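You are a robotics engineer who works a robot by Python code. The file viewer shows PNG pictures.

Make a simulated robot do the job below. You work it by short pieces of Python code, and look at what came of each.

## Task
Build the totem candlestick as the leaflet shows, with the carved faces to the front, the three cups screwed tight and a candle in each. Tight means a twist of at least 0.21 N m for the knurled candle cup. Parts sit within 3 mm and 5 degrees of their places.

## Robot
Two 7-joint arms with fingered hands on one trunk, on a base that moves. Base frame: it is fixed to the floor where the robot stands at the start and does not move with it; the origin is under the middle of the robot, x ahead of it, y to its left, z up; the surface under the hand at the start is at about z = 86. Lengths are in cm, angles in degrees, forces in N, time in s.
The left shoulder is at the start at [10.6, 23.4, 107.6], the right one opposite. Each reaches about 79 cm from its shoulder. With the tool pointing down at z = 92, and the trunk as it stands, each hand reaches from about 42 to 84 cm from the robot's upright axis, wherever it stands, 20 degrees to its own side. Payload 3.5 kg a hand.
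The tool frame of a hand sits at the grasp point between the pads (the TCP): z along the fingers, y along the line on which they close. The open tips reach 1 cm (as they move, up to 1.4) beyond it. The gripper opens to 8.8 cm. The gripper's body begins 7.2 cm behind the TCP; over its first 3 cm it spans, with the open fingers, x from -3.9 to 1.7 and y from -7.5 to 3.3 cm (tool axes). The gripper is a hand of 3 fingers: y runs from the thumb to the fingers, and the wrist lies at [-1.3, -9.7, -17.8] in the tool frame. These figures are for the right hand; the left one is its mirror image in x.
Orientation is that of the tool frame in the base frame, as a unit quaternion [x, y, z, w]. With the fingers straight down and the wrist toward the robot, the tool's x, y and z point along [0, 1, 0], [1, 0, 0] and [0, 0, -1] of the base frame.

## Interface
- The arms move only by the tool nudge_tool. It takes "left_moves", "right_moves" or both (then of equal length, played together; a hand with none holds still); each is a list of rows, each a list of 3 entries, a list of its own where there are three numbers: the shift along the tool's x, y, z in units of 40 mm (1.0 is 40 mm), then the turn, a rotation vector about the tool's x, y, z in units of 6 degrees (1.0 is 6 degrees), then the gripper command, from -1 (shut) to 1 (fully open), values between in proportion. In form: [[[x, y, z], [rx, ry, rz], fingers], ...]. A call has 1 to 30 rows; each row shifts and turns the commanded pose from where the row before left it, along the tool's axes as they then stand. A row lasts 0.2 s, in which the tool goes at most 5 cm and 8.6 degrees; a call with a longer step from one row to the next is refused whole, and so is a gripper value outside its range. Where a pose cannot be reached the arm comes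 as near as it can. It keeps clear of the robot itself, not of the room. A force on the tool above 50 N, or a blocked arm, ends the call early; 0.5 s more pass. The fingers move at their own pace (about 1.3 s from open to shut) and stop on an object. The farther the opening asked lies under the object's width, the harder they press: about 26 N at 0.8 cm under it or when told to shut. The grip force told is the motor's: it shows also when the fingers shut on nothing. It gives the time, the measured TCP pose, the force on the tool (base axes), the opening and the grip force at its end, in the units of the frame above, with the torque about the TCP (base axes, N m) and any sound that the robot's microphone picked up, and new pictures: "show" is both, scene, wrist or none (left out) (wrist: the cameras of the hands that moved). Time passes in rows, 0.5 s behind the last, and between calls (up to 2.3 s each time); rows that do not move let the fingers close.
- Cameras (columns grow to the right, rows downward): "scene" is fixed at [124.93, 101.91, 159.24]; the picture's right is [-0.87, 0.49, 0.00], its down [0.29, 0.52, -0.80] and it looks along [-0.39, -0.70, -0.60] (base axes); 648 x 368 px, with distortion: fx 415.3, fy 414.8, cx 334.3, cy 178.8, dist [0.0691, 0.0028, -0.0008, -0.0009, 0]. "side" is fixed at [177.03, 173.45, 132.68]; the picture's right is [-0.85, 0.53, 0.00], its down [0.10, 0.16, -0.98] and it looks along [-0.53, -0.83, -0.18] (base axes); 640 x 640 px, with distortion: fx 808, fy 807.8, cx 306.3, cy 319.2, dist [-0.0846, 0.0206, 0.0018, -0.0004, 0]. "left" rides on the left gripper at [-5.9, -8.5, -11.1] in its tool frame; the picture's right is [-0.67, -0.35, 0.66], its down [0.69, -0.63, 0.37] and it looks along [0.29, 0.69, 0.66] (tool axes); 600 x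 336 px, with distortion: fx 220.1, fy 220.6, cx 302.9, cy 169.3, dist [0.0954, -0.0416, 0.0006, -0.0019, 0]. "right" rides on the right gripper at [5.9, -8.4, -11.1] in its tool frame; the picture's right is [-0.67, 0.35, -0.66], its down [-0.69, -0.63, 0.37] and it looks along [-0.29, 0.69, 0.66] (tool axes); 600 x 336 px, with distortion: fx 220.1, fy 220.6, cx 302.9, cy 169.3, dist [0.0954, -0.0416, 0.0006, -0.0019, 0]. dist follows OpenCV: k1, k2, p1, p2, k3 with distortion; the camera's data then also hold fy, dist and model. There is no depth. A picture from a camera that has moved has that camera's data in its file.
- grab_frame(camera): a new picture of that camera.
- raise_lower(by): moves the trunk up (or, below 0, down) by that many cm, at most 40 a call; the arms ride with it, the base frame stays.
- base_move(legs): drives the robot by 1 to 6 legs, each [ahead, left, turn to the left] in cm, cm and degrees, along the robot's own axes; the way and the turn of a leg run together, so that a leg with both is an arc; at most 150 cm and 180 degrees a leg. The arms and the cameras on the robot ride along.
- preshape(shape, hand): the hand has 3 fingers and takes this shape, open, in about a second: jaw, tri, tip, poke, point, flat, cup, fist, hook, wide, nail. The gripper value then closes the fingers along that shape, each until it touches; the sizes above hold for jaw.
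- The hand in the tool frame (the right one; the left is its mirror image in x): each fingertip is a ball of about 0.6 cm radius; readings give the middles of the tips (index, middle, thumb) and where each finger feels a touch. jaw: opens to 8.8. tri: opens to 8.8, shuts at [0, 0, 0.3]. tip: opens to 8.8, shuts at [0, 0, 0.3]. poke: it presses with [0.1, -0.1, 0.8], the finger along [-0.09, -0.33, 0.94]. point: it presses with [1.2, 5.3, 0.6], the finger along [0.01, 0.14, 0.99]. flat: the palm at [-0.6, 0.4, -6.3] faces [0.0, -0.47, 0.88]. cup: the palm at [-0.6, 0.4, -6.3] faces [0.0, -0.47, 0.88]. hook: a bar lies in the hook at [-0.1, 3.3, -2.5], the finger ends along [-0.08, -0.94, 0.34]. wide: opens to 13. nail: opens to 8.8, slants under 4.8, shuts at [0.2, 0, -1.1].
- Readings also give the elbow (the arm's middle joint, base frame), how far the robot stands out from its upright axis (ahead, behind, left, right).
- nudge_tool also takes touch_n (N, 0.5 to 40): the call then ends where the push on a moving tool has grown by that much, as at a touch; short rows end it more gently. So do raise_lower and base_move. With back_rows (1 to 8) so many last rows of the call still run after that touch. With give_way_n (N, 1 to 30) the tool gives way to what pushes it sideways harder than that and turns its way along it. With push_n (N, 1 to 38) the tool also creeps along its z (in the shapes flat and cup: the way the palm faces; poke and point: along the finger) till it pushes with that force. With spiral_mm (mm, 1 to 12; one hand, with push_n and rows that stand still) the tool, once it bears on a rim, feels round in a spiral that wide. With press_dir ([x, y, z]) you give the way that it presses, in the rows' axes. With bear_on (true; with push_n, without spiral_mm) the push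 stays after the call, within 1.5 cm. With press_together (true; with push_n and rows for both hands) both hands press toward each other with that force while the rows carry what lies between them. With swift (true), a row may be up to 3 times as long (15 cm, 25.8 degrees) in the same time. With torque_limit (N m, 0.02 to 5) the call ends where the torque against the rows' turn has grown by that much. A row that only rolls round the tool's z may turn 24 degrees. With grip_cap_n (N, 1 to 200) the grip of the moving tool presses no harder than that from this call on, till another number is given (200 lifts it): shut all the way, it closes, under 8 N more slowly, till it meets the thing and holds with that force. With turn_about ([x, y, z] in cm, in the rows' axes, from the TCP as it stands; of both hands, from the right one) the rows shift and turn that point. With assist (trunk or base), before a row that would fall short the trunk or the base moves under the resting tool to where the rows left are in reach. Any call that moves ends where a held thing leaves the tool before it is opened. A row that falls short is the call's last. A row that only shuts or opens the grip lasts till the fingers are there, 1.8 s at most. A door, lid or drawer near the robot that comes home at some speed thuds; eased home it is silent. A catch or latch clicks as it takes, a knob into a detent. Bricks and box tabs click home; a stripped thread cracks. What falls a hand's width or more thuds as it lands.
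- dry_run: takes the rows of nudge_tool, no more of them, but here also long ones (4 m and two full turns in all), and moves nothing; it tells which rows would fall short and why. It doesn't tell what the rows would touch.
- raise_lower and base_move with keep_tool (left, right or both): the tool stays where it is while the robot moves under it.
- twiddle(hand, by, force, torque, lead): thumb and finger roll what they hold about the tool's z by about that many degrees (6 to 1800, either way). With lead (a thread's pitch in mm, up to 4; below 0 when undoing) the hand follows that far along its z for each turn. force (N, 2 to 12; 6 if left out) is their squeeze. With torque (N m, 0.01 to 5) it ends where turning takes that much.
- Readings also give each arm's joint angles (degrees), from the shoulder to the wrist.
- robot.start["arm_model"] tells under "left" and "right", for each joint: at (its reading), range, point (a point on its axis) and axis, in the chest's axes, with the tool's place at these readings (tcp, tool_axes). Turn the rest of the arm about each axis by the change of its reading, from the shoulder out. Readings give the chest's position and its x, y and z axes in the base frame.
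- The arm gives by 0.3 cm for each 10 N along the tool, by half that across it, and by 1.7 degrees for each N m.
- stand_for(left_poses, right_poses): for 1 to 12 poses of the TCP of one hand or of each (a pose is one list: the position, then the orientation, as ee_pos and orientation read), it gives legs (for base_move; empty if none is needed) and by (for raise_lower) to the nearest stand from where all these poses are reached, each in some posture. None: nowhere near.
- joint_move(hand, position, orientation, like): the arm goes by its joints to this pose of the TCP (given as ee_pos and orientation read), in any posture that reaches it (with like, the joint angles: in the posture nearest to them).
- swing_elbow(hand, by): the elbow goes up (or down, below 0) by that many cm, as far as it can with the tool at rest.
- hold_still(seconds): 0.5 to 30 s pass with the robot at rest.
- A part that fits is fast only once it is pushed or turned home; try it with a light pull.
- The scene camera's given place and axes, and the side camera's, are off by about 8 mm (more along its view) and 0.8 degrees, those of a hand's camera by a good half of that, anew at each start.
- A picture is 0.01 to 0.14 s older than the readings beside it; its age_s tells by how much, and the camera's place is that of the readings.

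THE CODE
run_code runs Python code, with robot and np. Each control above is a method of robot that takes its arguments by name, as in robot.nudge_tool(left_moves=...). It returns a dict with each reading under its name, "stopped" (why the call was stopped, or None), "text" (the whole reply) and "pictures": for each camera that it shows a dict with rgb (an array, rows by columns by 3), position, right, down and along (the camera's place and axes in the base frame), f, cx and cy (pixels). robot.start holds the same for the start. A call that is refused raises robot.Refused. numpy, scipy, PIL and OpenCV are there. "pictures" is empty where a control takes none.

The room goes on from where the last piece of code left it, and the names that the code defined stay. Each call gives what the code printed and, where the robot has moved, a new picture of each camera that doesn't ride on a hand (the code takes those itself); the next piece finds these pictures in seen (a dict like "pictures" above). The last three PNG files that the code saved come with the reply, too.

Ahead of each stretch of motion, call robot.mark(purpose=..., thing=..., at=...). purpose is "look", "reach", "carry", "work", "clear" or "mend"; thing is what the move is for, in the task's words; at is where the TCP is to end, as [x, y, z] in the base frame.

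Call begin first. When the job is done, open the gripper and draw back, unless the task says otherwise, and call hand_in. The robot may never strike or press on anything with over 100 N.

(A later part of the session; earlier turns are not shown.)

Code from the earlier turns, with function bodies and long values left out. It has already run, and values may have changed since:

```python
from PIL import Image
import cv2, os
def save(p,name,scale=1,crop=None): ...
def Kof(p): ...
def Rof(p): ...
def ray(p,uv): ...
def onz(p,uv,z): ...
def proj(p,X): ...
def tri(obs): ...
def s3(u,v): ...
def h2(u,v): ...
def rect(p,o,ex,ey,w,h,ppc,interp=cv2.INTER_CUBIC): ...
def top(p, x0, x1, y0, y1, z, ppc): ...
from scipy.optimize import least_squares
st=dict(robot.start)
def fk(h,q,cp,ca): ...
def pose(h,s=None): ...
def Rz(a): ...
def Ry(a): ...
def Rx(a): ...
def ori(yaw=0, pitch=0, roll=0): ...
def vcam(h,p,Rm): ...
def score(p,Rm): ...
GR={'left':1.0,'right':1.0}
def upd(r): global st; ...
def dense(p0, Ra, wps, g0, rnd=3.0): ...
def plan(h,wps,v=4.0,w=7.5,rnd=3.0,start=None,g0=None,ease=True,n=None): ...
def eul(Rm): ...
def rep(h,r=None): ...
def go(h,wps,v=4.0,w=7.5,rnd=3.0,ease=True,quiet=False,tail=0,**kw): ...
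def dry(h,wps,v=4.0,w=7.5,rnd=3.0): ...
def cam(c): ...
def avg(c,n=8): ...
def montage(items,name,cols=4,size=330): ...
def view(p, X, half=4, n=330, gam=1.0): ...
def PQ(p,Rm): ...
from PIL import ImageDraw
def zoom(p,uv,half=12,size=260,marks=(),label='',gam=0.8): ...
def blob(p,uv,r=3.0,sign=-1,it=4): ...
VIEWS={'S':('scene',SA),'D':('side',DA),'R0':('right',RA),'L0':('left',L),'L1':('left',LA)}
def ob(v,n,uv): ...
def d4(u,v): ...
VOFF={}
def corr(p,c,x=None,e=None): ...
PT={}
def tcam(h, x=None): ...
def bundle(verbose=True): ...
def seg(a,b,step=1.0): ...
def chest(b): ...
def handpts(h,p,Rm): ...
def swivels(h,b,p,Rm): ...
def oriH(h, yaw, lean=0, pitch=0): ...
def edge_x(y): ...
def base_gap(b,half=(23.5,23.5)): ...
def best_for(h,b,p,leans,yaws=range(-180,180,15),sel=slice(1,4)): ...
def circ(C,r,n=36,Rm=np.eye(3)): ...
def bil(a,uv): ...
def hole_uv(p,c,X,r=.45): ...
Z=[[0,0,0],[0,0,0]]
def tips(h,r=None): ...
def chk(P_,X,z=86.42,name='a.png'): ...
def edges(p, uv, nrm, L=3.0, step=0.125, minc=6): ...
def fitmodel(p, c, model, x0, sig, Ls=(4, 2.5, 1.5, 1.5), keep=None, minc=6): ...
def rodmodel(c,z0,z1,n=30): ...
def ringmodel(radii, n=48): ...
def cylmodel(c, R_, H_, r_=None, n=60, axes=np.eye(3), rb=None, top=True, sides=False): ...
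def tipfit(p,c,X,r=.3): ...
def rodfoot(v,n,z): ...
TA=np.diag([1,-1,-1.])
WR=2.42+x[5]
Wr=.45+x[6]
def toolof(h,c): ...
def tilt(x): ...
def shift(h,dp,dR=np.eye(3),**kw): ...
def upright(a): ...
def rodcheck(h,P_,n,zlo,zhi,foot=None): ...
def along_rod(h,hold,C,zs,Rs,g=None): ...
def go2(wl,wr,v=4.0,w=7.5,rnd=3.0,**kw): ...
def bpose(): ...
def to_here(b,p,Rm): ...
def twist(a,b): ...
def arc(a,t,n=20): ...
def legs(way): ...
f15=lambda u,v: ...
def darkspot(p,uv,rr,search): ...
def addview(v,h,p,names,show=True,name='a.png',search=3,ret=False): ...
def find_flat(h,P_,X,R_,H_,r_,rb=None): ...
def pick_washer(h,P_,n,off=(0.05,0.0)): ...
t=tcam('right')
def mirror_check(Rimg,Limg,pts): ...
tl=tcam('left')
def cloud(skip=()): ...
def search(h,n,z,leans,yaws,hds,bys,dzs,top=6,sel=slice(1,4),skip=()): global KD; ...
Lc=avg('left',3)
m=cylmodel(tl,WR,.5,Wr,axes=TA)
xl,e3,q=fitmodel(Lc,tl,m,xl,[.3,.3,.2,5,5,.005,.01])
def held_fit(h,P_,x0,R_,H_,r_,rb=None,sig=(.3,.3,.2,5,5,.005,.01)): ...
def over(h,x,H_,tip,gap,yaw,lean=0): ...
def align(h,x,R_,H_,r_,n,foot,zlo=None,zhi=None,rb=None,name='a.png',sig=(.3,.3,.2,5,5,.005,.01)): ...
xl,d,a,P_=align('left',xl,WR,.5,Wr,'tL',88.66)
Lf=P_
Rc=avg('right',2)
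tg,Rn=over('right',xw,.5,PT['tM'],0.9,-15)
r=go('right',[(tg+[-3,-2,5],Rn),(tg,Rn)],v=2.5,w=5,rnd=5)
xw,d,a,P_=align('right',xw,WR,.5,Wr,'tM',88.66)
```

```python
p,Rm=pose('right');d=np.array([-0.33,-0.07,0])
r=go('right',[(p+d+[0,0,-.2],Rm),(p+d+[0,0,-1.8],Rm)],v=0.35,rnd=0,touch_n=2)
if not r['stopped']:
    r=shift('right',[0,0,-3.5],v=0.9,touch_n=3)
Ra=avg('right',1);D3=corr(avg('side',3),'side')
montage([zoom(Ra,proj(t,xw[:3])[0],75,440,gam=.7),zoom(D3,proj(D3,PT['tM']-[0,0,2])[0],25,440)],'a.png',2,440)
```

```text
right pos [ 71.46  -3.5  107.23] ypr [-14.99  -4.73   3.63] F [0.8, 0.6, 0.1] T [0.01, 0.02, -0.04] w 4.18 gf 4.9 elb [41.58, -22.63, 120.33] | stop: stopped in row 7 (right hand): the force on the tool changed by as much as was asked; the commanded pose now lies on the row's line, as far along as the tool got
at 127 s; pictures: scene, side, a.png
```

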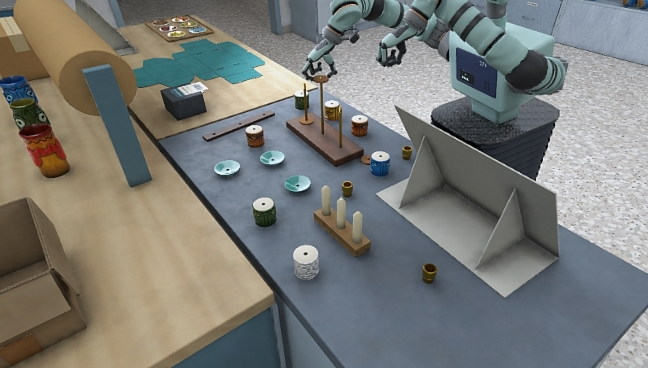

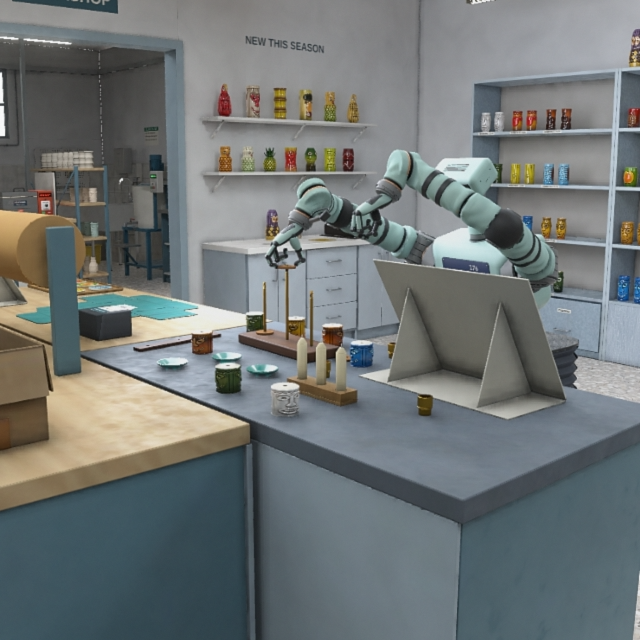

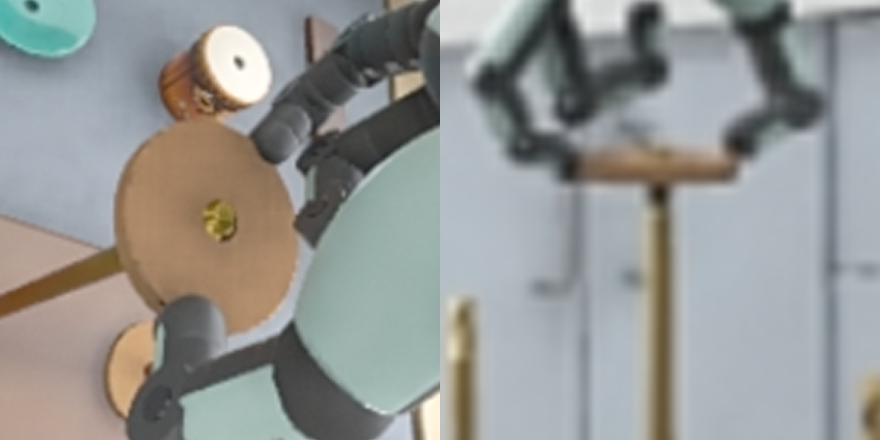

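```python
p,Rm=pose('right')
r=go('right',[(p+[.04,.06,-.5],Rm),(p+[.04,.06,-3.6],Rm)],v=0.7,rnd=0,touch_n=4)
robot.mark(purpose='clear',thing='washer',at=(p+[0,-1,5]).tolist())
r=upd(robot.nudge_tool(right_moves=[Z+[0.3]]));GR['right']=0.3;print([l for l in r['text'].split('\n') if 'heard' in l])
Ra=avg('right',2);save(Ra,'r.png',1.5)
c=corr(Lf,'left');X=onz(c,darkspot(Lf,f15(619,348),3,3),86.5);print(X);PT['w3b']=X
print('to blue',np.linalg.norm((X-PT['blue'])[:2]),PT['blue'],PT['bNL'],PT['bFL'],PT['cup1'])
```

```text
right pos [ 71.45  -3.36 103.52] ypr [-14.99  -4.73   3.63] F [-0.7, -0.6, 0.0] T [0.0, 0.01, -0.02] w 4.18 gf 4.7 elb [42.03, -23.6, 118.69] | stop: None
['heard: thud']
[64.62 13.96 86.5 ]
to blue 6.275566884249343 [64.73 20.24 91.44] [64.47 10.9  88.75] [74.99 12.04 88.76] [53.48 18.52 89.69]
at 130 s; pictures: scene, side, r.png
```

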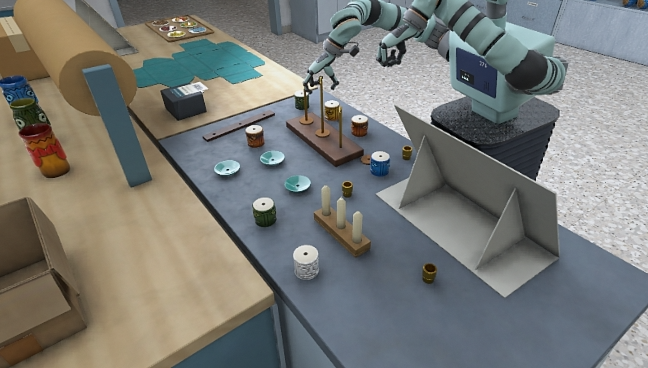

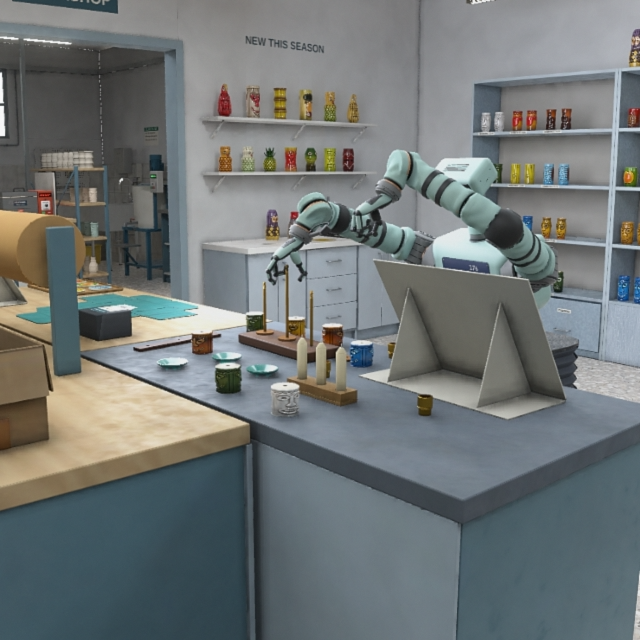

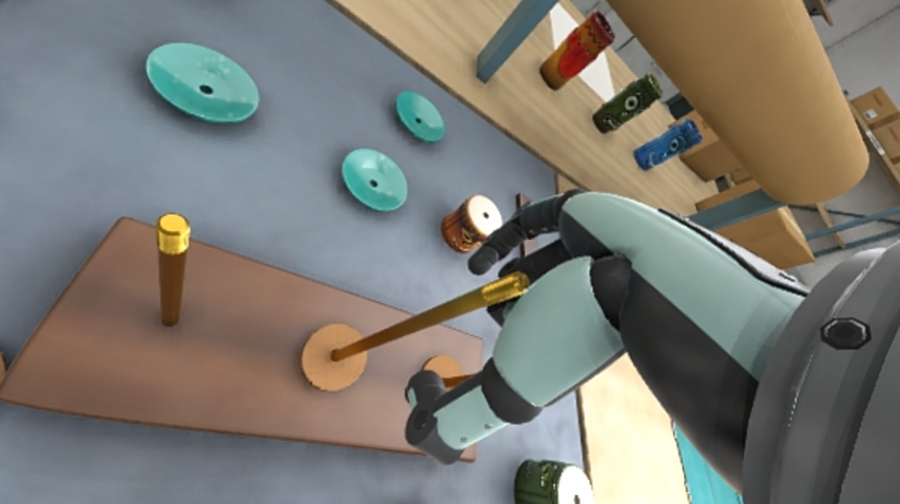

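```python
X=np.array([*PT['w3b'][:2],85.7]);Rl=ori(4,-0.4)
robot.mark(purpose='mend',thing='washer',at=X.tolist())
p,Rm=pose('right');GR['left']=0.2
r=go2([(X+[-1,0,16],Rl,0.22),(X+[0,0,3],Rl,0.22)],[(p+[0,-.5,8],Rm,0.4),(p+[-5,-12,8],oriH('right',-22,15),0.8),([63,-27,104],oriH('right',-30,30),1)],v=3.5,rnd=4)
Lb=avg('left',3);save(Lb,'l.png',1.5)
Rg=avg('right',3);save(Rg,'r.png',1.5)
```

```text
left pos [64.77 13.95 88.78] ypr [ 3.81 -0.41 -0.23] F [-1.0, 0.2, 0.0] T [0.02, 0.04, 0.0] w 5.41 gf 0.1 elb [41.16, 40.08, 105.19] | stop: None
right pos [ 63.13 -27.06 104.2 ] ypr [-29.66   0.23  29.9 ] F [0.7, 0.0, -0.2] T [0.02, 0.0, 0.02] w 8.39 gf 0.1 elb [24.24, -45.34, 116.24] | stop: None
at 133 s; pictures: scene, side, l.png, r.png
```

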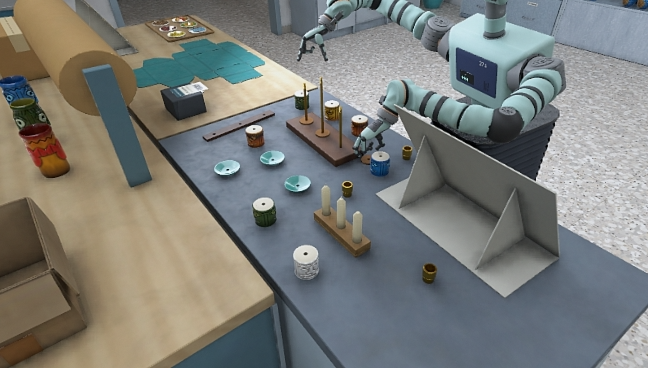

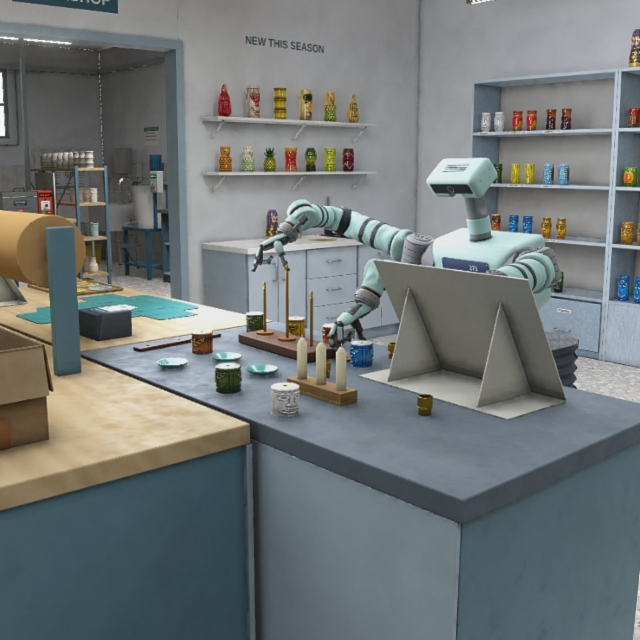

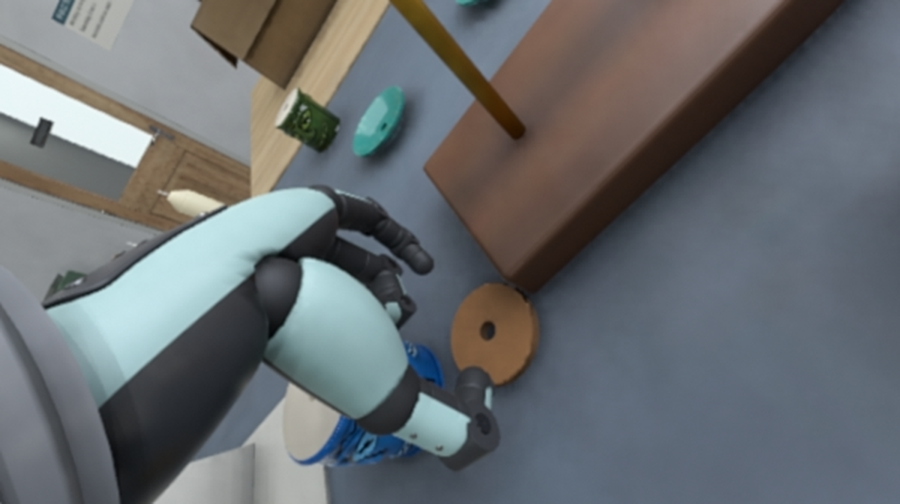

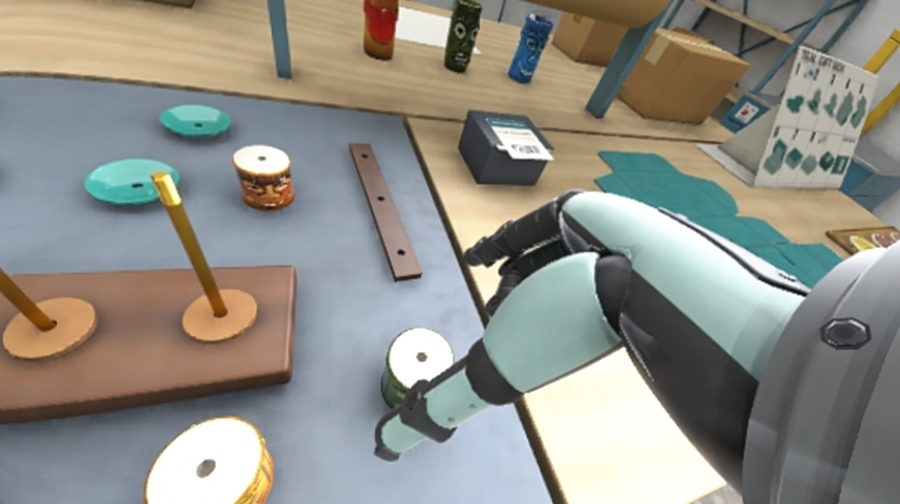

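```python
h='left'
c,x,e,q=find_flat(h,Lb,PT['w3b'],WR,.5,Wr);pt,Rt=toolof(h,c);print('washer',x[:3],q,len(e))
p,Rm=pose(h);Rw=ori(eul(Rm)[0],-0.2);dR=Rw@Rm.T
dp=np.array([x[0],x[1],x[2]+.45])-(pt+dR@Rt@[0.03,0.03,-1.0])
r=go(h,[(p+dp+[0,0,1.0],Rw,0.22),(p+dp,Rw,0.22)],v=0.8,rnd=.4)
P2=avg(h,1);c,x,e,q=find_flat(h,P2,x[:3],WR,.5,Wr);pt,Rt=toolof(h,c);w=Rt.T@(x[:3]-pt);print('in tool',w)
r=upd(robot.nudge_tool(left_moves=[[[(w[0]-.03)/4,(w[1]-.03)/4,0],[0,0,0],0.22]]+[Z+[0.13]]*6,push_n=2.5));GR[h]=0.13;rep(h,r);tips(h,r)
r=upd(robot.nudge_tool(left_moves=[[[0,0,-0.05/4],[0,0,0],0.13],Z+[-1]],grip_cap_n=6));GR['left']=-1;rep('left',r);tips('left',r)
robot.mark(purpose='carry',thing='washer',at=[70.5,6.8,99])
r=shift('left',[0,0,2.4],v=0.8,grip_cap_n=5);tips('left',r)
Ld=avg('left',1);xl,e3,q=held_fit('left',Ld,[0,0,-.6,0,0],WR,.5,Wr);print(xl,q)
montage([zoom(P2,proj(tl,[0,0,-.8])[0],60,450,[e],gam=.6),zoom(Ld,proj(tl,[0,0,-.8])[0],60,450,[e3],gam=.6)],'a.png',2,450)
```

```text
washer [63.45 13.25 88.06] 0.14532634923938514 104
left pos [63.51 13.14 87.54] ypr [ 4.05 -0.24  0.09] F [0.3, 0.8, -0.4] T [-0.02, 0.02, 0.01] w 5.41 gf 0.1 elb [41.39, 39.72, 104.46] | stop: None
in tool [-0.22 -0.2  -0.44]
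left pos [63.29 13.01 86.73] ypr [ 4.05 -0.23  0.25] F [-0.6, -0.1, 0.8] T [-0.01, 0.01, 0.01] w 4.93 gf 0.1 elb [41.39, 39.64, 103.97] | stop: None
tips tool [[-0.06, 3.06, -1.01], [0.78, -0.33, -3.87], [0.02, -3.21, -1.12]] base [[66.35, 13.16, 87.73], [62.92, 13.75, 90.6], [60.09, 12.8, 87.86]]
left pos [63.25 12.84 86.74] ypr [ 4.05 -0.23  0.25] F [1.1, -0.3, 0.2] T [0.0, -0.01, -0.02] w 0.02 gf 6.1 elb [41.39, 39.61, 104.17] | stop: None
tips tool [[-0.37, 0.43, -1.01], [0.78, -0.33, -3.87], [-0.15, -0.43, -1.11]] base [[63.71, 12.5, 87.75], [62.88, 13.58, 90.61], [62.84, 12.66, 87.85]]
left pos [63.26 12.79 89.22] ypr [ 4.05 -0.23  0.25] F [-0.3, -1.0, 0.5] T [0.02, -0.01, 0.0] w 0.02 gf 4.5 elb [41.22, 39.27, 105.55] | stop: None
tips tool [[-0.3, 0.23, -1.16], [0.71, -0.17, -4.79], [-0.17, -0.64, -1.13]] base [[63.52, 12.5, 90.38], [63.06, 13.47, 94.01], [62.64, 12.57, 90.35]]
[-0.04 -0.05 -0.49 -3.45 -8.89 -0.   -0.09] 0.5154199764747971
at 141 s; pictures: scene, side, a.png
```

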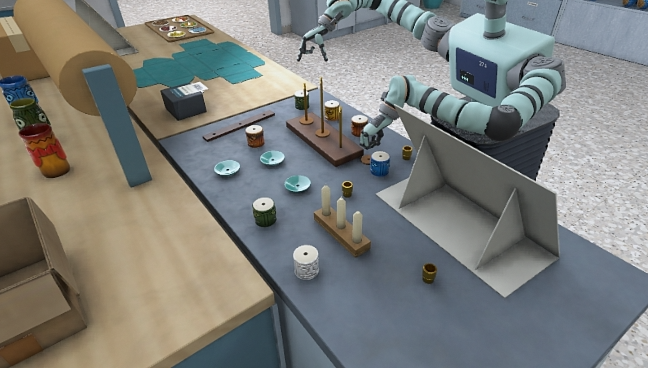

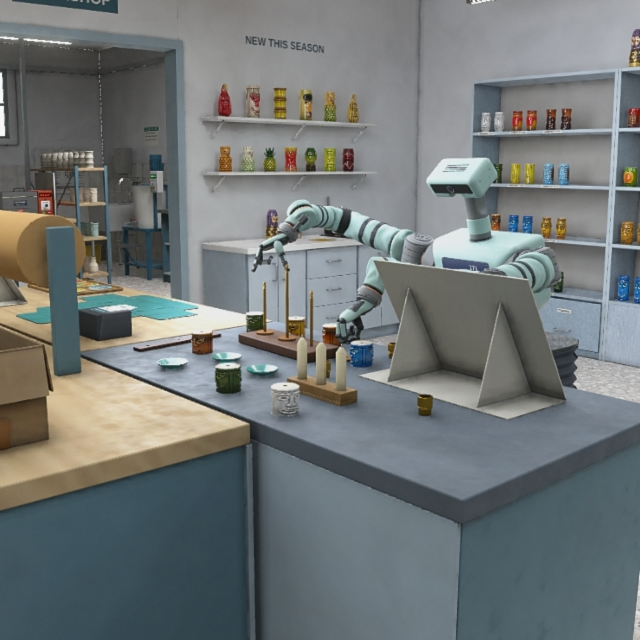

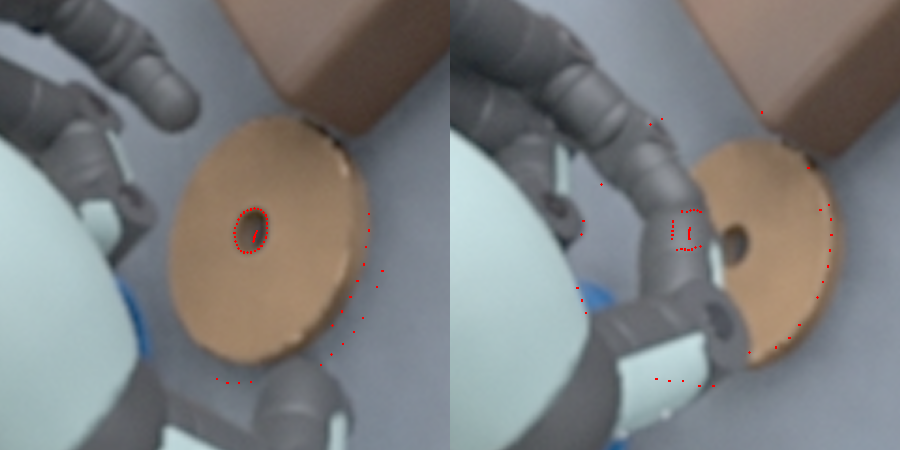

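```python
def fitmodel(p,c,model,x0,sig,Ls=(4,2.5,1.5,1.5),keep=None,minc=6):
    x=np.array(x0,float);x0=x.copy();sig=np.array(sig,float)
    for L_ in Ls:
        P,T=model(x);uv=proj(c,P);t=proj(c,P+.01*T)-uv;t/=np.linalg.norm(t,axis=1)[:,None];n=np.stack([t[:,1],-t[:,0]],1)
        off,ok=edges(p,uv,n,L_,minc=minc)
        if keep is not None: ok&=keep(P,uv)
        e=uv+off[:,None]*n
        def raw(y): return (((proj(c,model(y)[0])-e)*n).sum(1))[ok]
        def f(y):
            r_=raw(y)/.4;return np.concatenate([np.sign(r_)*np.sqrt(np.log1p(r_**2)),(y-x0)/sig])
        x=least_squares(f,x,x_scale=sig).x
    res=raw(x)
    return x,e[ok][np.abs(res)<.6],np.median(np.abs(res)) if len(res) else 9
def find_flat(h,P_,X,R_,H_,r_,rb=None,sz=.03):
    c=corr(P_,h);uv=proj(c,X)[0];rr=np.linalg.norm(proj(c,circ(X,r_,12))-uv,axis=1).max()
    X=onz(c,darkspot(P_,uv,rr,8),X[2]);m=cylmodel(c,R_,H_,r_,rb=rb)
    x,e,q=fitmodel(P_,c,m,[*X,0,0,0,0],[.3,.3,sz,.01,.01,.02,.01],Ls=(2.5,1.5,1.5));return c,x,e,q
for P_ in (Lb,P2):
    c,x,e,q=find_flat(h,P_,PT['w3b'],WR,.5,Wr);print(x,q,len(e))
assert np.linalg.norm(x[:3]-PT['w3b'])<.4
robot.mark(purpose='mend',thing='washer',at=[64.6,14,85.7])
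p,Rm=pose(h);GR[h]=0.22
tg=np.array([x[0],x[1],x[2]+.45])-Rw@[0.03,0.03,-1.0];print(tg)
rows=[Z+[0.22]]+plan(h,[(tg+[0,0,1.5],Rw,0.22),(tg,Rw,0.22)],v=0.8,rnd=.5)[0]
r=upd(robot.nudge_tool(left_moves=rows));rep(h,r)
P2=avg(h,1);c,x,e,q=find_flat(h,P2,x[:3],WR,.5,Wr);pt,Rt=toolof(h,c);w=Rt.T@(x[:3]-pt);print('in tool',w,q)
assert np.abs(w[:2]).max()<.45
r=upd(robot.nudge_tool(left_moves=[[[(w[0]-.03)/4,(w[1]-.03)/4,0],[0,0,0],0.22]]+[Z+[0.13]]*7,push_n=2.5));GR[h]=0.13;rep(h,r);tips(h,r)
if r.get('left_touch'):
    r=upd(robot.nudge_tool(left_moves=[[[0,0,-0.05/4],[0,0,0],0.13],Z+[-1]],grip_cap_n=6));GR['left']=-1;rep('left',r);tips('left',r)
    robot.mark(purpose='carry',thing='washer',at=[70.5,6.8,99])
    r=shift('left',[0,0,2.4],v=0.8,grip_cap_n=5);tips('left',r)
Ld=avg('left',1);xl,e3,q=held_fit('left',Ld,[0,0,-.6,0,0],WR,.5,Wr);print(xl,q)
montage([zoom(P2,proj(tl,[0,0,-.8])[0],60,450,[e],gam=.6),zoom(Ld,proj(tl,[0,0,-.8])[0],60,450,[e3],gam=.6)],'a.png',2,450)
```

```text
[64.35 14.04 86.49 -0.   -0.   -0.03 -0.01] 0.26918364139212325 105
[64.39 13.92 86.49 -0.   -0.   -0.03 -0.01] 0.21242288334452392 103
[64.36 13.89 85.94]
left pos [64.37 14.09 85.95] ypr [ 4.05 -0.23  0.25] F [-0.2, 0.3, 2.0] T [-0.03, -0.08, 0.0] w 5.41 gf 0.0 elb [41.23, 40.07, 103.61] | stop: None
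in tool [-0.12  0.1  -0.44] 0.27141159868573816
left pos [64.44 13.85 85.87] ypr [ 3.65 -0.41 -0.23] F [-0.3, 0.1, 1.6] T [-0.01, 0.01, -0.01] w 5.34 gf 5.0 elb [40.96, 40.09, 103.41] | stop: None
tips tool [[-0.03, 2.79, -0.81], [0.73, -0.26, -4.8], [-0.03, -3.05, -0.83]] base [[67.23, 14.0, 86.66], [64.17, 14.58, 90.67], [61.4, 13.63, 86.72]]
touch tool [[-0.17, 2.47, -0.36], None, [0.28, -2.6, -0.24]] base [[66.92, 13.84, 86.21], None, [61.83, 13.97, 86.13]]
left pos [64.47 13.79 85.92] ypr [ 3.65 -0.41 -0.23] F [-0.6, 0.2, 0.0] T [0.01, 0.01, 0.0] w 4.63 gf 5.8 elb [40.96, 40.09, 103.41] | stop: None
tips tool [[0.06, 2.85, -0.99], [0.74, -0.21, -4.95], [0.01, -2.87, -0.92]] base [[67.32, 14.04, 86.89], [64.25, 14.54, 90.87], [61.61, 13.62, 86.86]]
touch tool [[-0.1, 2.24, -0.87], None, [0.13, -2.33, -0.74]] base [[66.72, 13.84, 86.77], None, [62.14, 13.77, 86.68]]
left pos [64.49 13.8  88.27] ypr [ 3.65 -0.41 -0.23] F [-0.1, -0.2, -0.1] T [-0.05, 0.02, 0.0] w 4.15 gf 4.6 elb [40.93, 40.18, 104.74] | stop: None
tips tool [[0.02, 2.69, -1.12], [0.65, -0.27, -4.82], [-0.04, -2.59, -1.1]] base [[67.18, 14.0, 89.37], [64.21, 14.45, 93.09], [61.92, 13.6, 89.39]]
touch tool [[0.13, 2.38, -0.51], None, [-0.08, -2.35, -0.55]] base [[66.86, 14.08, 88.76], None, [62.15, 13.57, 88.84]]
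[-0.15  0.11 -0.42  0.93 -3.89 -0.   -0.  ] 0.18026161210383518
at 147 s; pictures: scene, side, a.png
```

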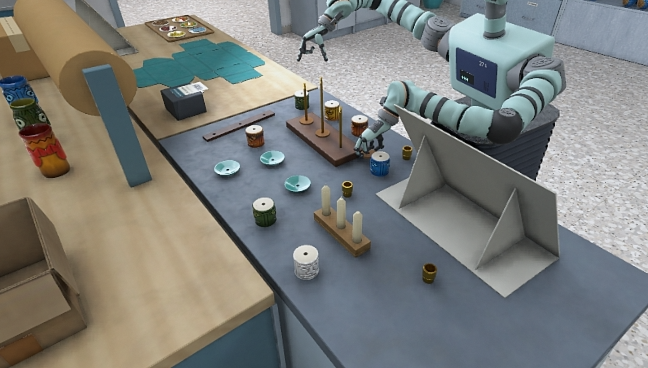

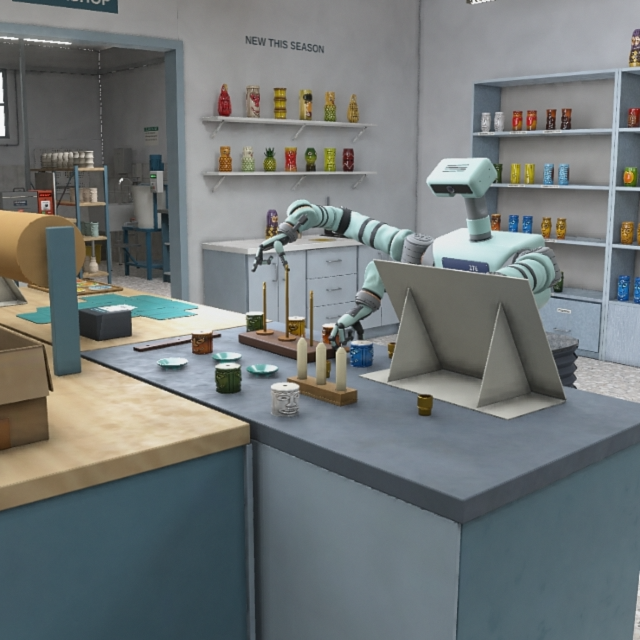

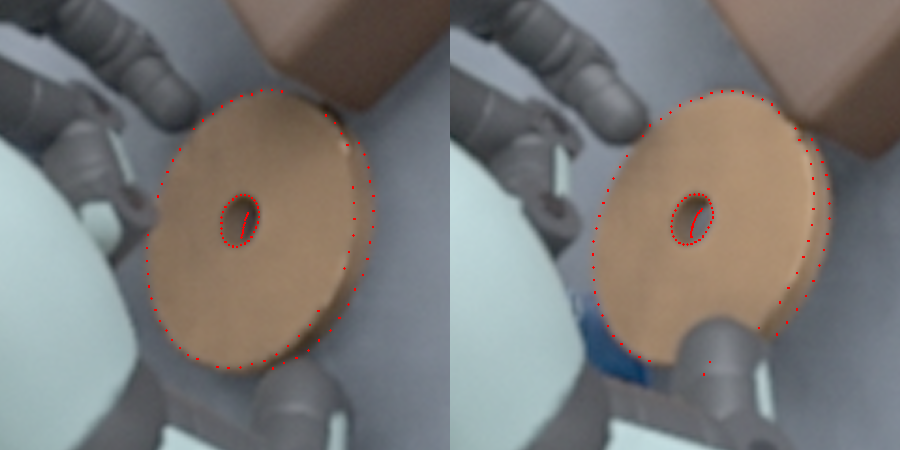

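```python
WRl=WR-.03
xl,_,_=held_fit('left',Ld,xl,WRl,.5,Wr);print(xl)
tg,Rn=over('left',xl,.5,PT['tL'],0.8,5)
p,Rm=pose('left')
r=go('left',[([p[0]+1,p[1]-1,tg[2]+1.5],Rn),(tg+[0,0,1.2],Rn),(tg,Rn)],v=2.2,w=4,rnd=[4,1])
xl,d,a,P_=align('left',xl,WRl,.5,Wr,'tL',88.66)
```

```text
[-0.22  0.02 -0.53  0.9  -4.03  0.   -0.  ]
left pos [ 70.44   7.1  103.51] ypr [ 5.23  1.21 -3.71] F [-0.4, 0.3, -0.2] T [0.01, 0.01, 0.02] w 4.16 gf 4.7 elb [43.03, 30.47, 112.82] | stop: None
held [-0.27  0.   -0.57  2.   -4.92] q 0.13 105 | rod [70.55  7.04  0.37] 60 | hole [ 70.54   6.91 103.61] axis [ 0.01 -0.02  1.  ]
offset [ 0.01  0.13 -0.81] by map [-0.05 -0.06 -0.81]
at 150 s; pictures: scene, side, a.png
```

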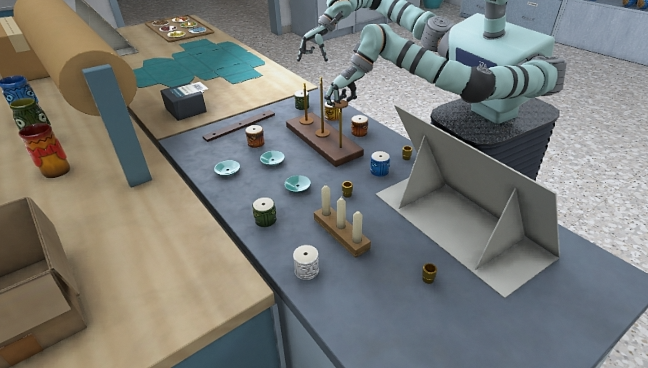

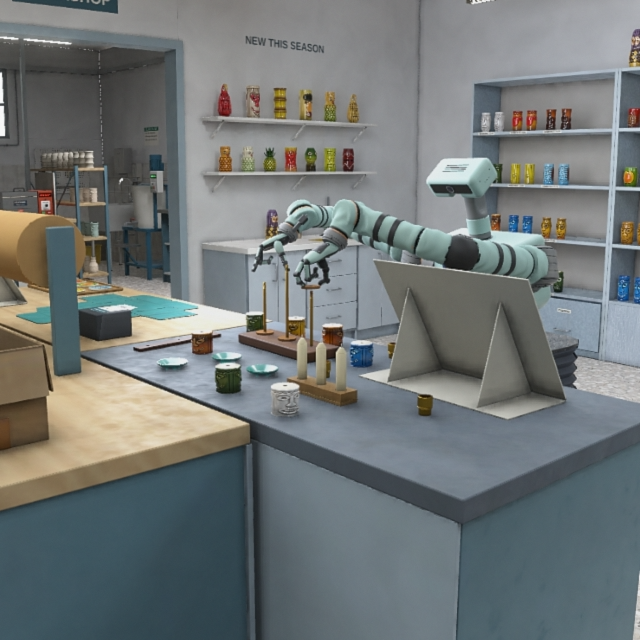

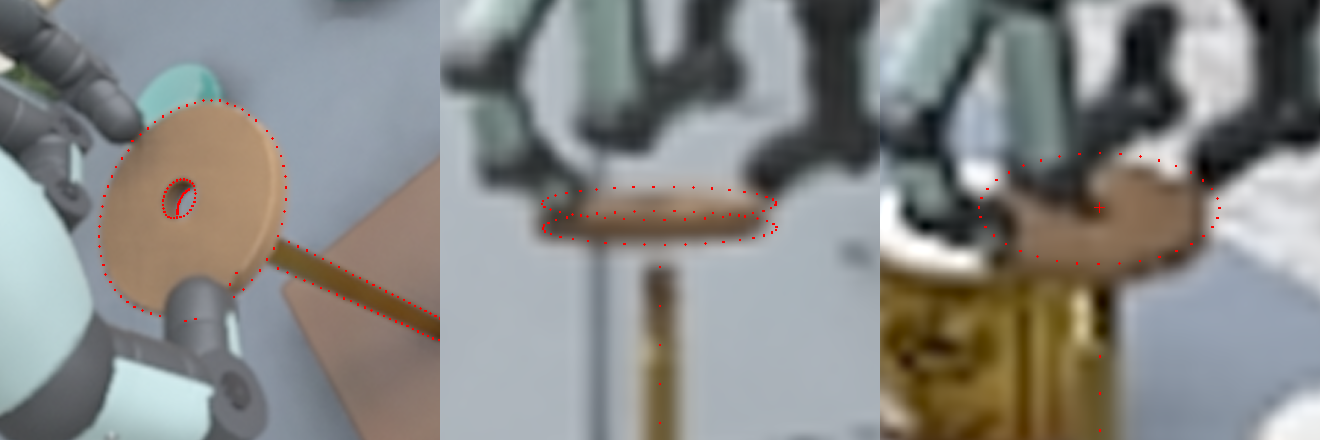

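```python
p,Rm=pose('left');d=np.array([-0.085,0.09,0])
r=go('left',[(p+d+[0,0,-.3],Rm),(p+d+[0,0,-2.2],Rm)],v=0.35,rnd=0,touch_n=2.5)
if not r['stopped']:
    r=shift('left',[0,0,-3.0],v=0.9,touch_n=3)
Ra=avg('left',1);D3=corr(avg('side',3),'side')
montage([zoom(Ra,proj(tl,xl[:3])[0],75,440,gam=.7),zoom(D3,proj(D3,PT['tL']-[0,0,2])[0],25,440)],'a.png',2,440)
```

```text
left pos [ 70.19   7.08 101.45] ypr [ 5.07  1.3  -3.63] F [0.8, -0.6, 0.9] T [0.0, -0.03, -0.01] w 4.16 gf 4.5 elb [42.95, 31.15, 111.59] | stop: None
left pos [70.32  7.07 98.29] ypr [ 5.07  1.3  -3.63] F [-0.6, -1.2, -0.3] T [-0.03, 0.03, -0.03] w 4.13 gf 4.5 elb [43.06, 31.9, 110.29] | stop: None
at 154 s; pictures: scene, side, a.png
```

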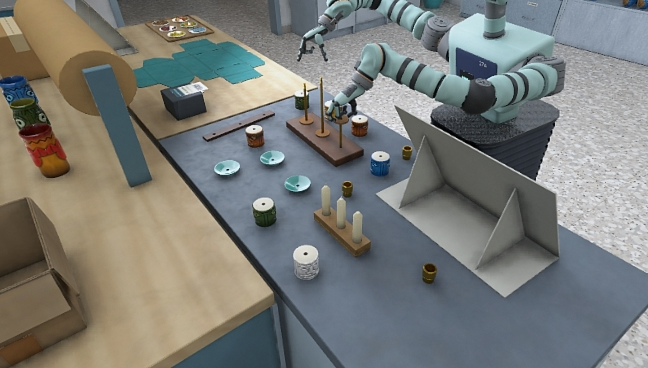

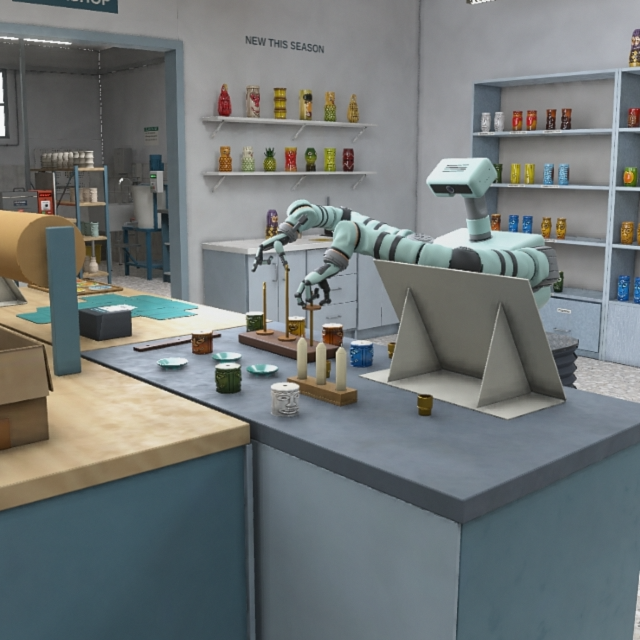

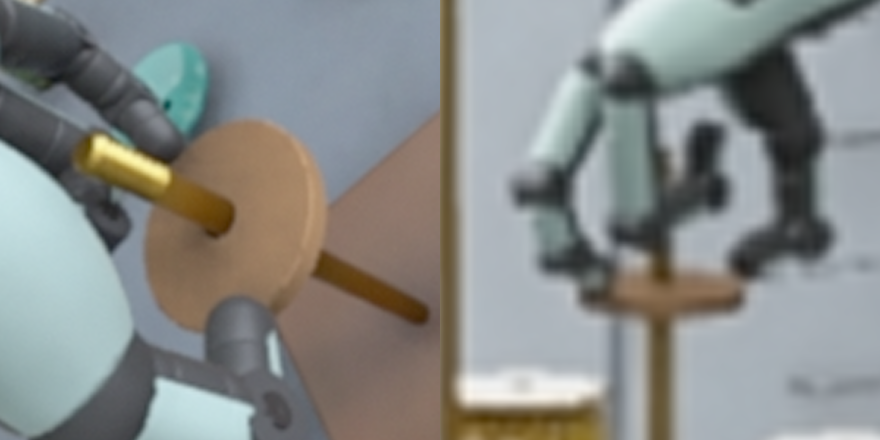

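```python
robot.mark(purpose='clear',thing='washer',at=[48,24,120])
p,Rm=pose('left');GR['left']=0.3
rows=[Z+[0.3]]+plan('left',[(p+[0,.4,8],Rm,0.35),(p+[-6,5,16],ori(-8),0.35),([49,26,120],ori(-24),0.35)],rnd=4)[0]
r=upd(robot.nudge_tool(left_moves=rows));GR['left']=.35;rep('left',r)
BR=2.7;BH=5.45
def unwrap(P_,c,top,axes=np.eye(3),R_=2.68,a0=0,span=360,ppd=3,H_=5.5):
    an=np.radians(a0-span/2+(np.arange(int(span*ppd))+.5)/ppd);ppc=ppd*180/np.pi/R_;hs=(np.arange(int(H_*ppc))+.5)/ppc
    U=np.stack([np.cos(an),np.sin(an),0*an],1)@axes.T
    X=np.array(top)+R_*U[None]-hs[:,None,None]*axes[:,2]
    uv=proj(c,X.reshape(-1,3)).reshape(len(hs),len(an),2).astype(np.float32)
    v=c['position']-X;v/=np.linalg.norm(v,axis=2)[...,None];vis=(v*U[None]).sum(2)
    im=cv2.remap(np.asarray(P_['rgb'],np.float32),uv[...,0],uv[...,1],cv2.INTER_CUBIC);im[vis<0.05]=0
    return np.clip(im,0,255),vis
def ruler(im,a0,span,ppd=3,gam=.6,label='',lines=()):
    a=Image.fromarray((255*(im/255)**gam).astype(np.uint8));o=Image.new('RGB',(a.width,a.height+22));o.paste(a,(0,22));d=ImageDraw.Draw(o)
    for k in range(int(np.ceil((a0-span/2)/10))*10,int(a0+span/2)+1,10):
        x=(k-a0+span/2)*ppd;d.line([x,13,x,22],fill=(255,255,0))
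        if k%20==0:d.text((x-8,1),str(k),fill=(255,255,0))
    for k in lines:
        x=(k-a0+span/2)*ppd
        for y in range(22,o.height,12): d.line([x,y,x,y+3],fill=(255,0,0))
    d.text((3,26),label,fill=(255,255,255));return np.array(o)
def stack(ims,name,cols=1):
    w=max(i.shape[1] for i in ims);h_=max(i.shape[0] for i in ims);rows=(len(ims)+cols-1)//cols;M=np.zeros((rows*h_,cols*w,3),np.uint8)
    for k,i in enumerate(ims): M[(k//cols)*h_:(k//cols)*h_+i.shape[0],(k%cols)*w:(k%cols)*w+i.shape[1]]=i
    Image.fromarray(M).save(name)
ims=[];zs=[]
for v in ['R1','R2']:
    P_=VIEWS[v][1];c=corr(P_,'right',e=VOFF[v]);m=cylmodel(c,2.7,5.5,None)
    x,e,q=fitmodel(P_,c,m,[*PT['green1'],0,0,0,0],[.05,.05,.03,.01,.01,.1,.01]);print(x,q)
    zs.append(zoom(P_,proj(c,PT['green1']-[0,0,2.5])[0],60,500,[proj(c,m(x)[0])],gam=.6))
    d=c['position']-PT['green1'];a0=np.degrees(np.arctan2(d[1],d[0]))%360;print(a0)
    ims.append(ruler(unwrap(P_,c,PT['green1'],a0=180,span=200)[0],180,200,label=v))
for v in ['D','S']:
    c=corr(VIEWS[v][1],VIEWS[v][0]);ims.append(ruler(unwrap(VIEWS[v][1],c,PT['green1'],a0=60,span=200)[0],60,200,label=v))
stack(ims,'a.png',2);montage(zs,'b.png',2,500)
```

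```text
left pos [ 48.92  26.09 120.23] ypr [-23.83  -0.06  -0.1 ] F [-0.1, 0.3, 0.0] T [0.05, 0.02, -0.03] w 5.88 gf 0.0 elb [29.88, 50.63, 119.38] | stop: None
[ 66.91 -28.61  91.47   0.     0.    -0.09   0.  ] 0.20325207016232205
178.04872817516943
[ 66.91 -28.61  91.46   0.     0.    -0.1    0.  ] 0.14601743770201697
177.84549977401113
at 157 s; pictures: scene, side, a.png, b.png
```

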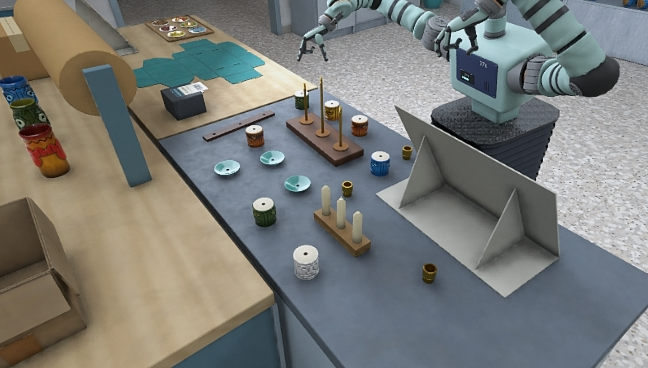

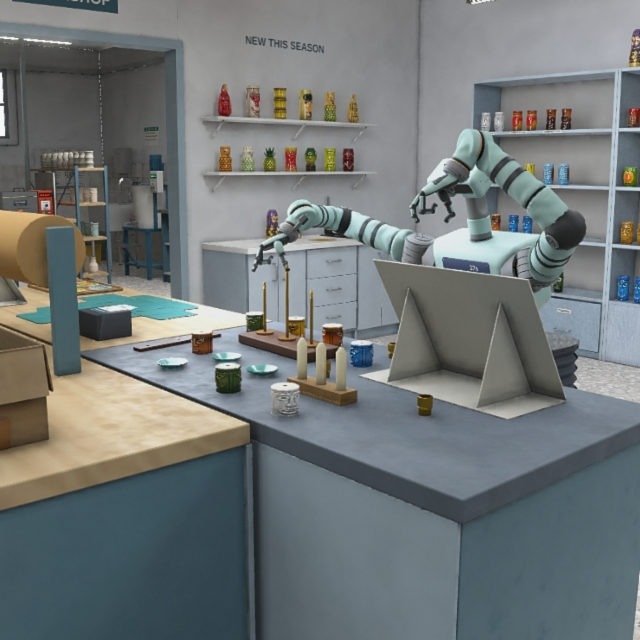

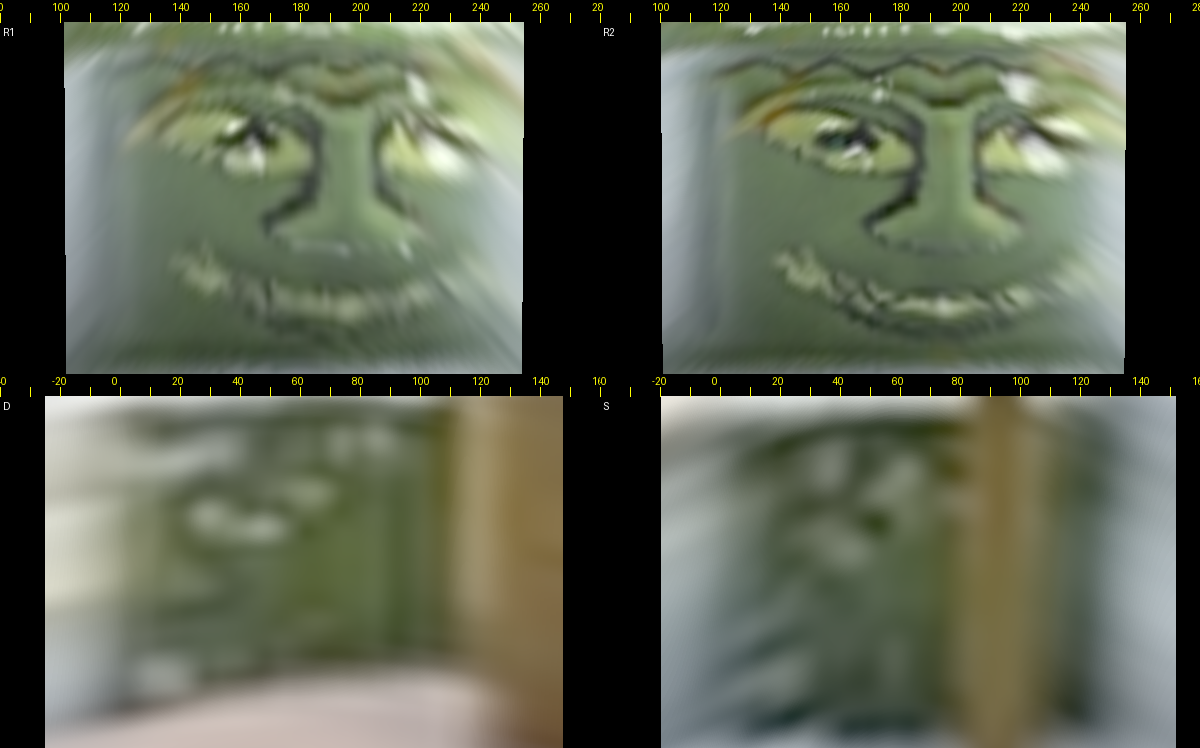

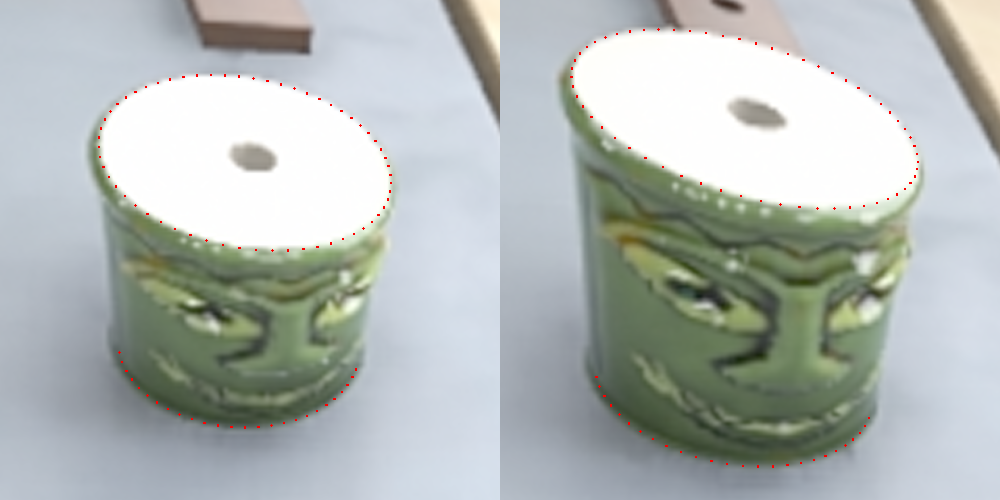

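```python
FRONT=186.0;GZ=89.2;GP=np.array([-0.1,0,0.35])
def bead_fit(h,P_,X,sz=.05):
    c=corr(P_,h);uv=proj(c,X)[0];rr=np.linalg.norm(proj(c,circ(X,.45,12))-uv,axis=1).max()
    X=onz(c,darkspot(P_,uv,rr,7),X[2]);m=ringmodel([(2.61,0),(.45,0)],60)
    x,e,q=fitmodel(P_,c,m,[*X,0,0,0,0],[.3,.3,sz,.01,.01,.03,.03],Ls=(2.5,1.5,1.5),minc=15);return c,x,e,q
Rw=oriH('right',-16,30);X=np.array([*PT['green1'][:2],GZ]);tg=X-Rw@GP
robot.mark(purpose='reach',thing='green bead',at=tg.tolist())
r=upd(robot.preshape(shape='jaw',hand='right'));GR['right']=1
r=go('right',[(tg+[0,0,4.5],Rw,1)],v=3)
Rg=avg('right',3);c,x,e,q=bead_fit('right',Rg,PT['green1']);print(x,q,len(e))
stack([ruler(unwrap(Rg,c,x[:3],a0=170,span=180)[0],170,180,lines=[195]),zoom(Rg,proj(c,x[:3]-[0,0,2])[0],60,374,[e],gam=.6)],'a.png',2)
```

```text
right pos [ 66.75 -28.86  94.09] ypr [-16.15  -0.04  30.05] F [-1.0, -0.2, -0.1] T [0.01, -0.02, -0.04] w 8.77 gf 0.0 elb [27.47, -44.99, 112.34] | stop: None
[ 66.95 -28.57  91.43  -0.     0.    -0.05  -0.01] 0.07210911856894997 101
at 160 s; pictures: scene, side, a.png
```

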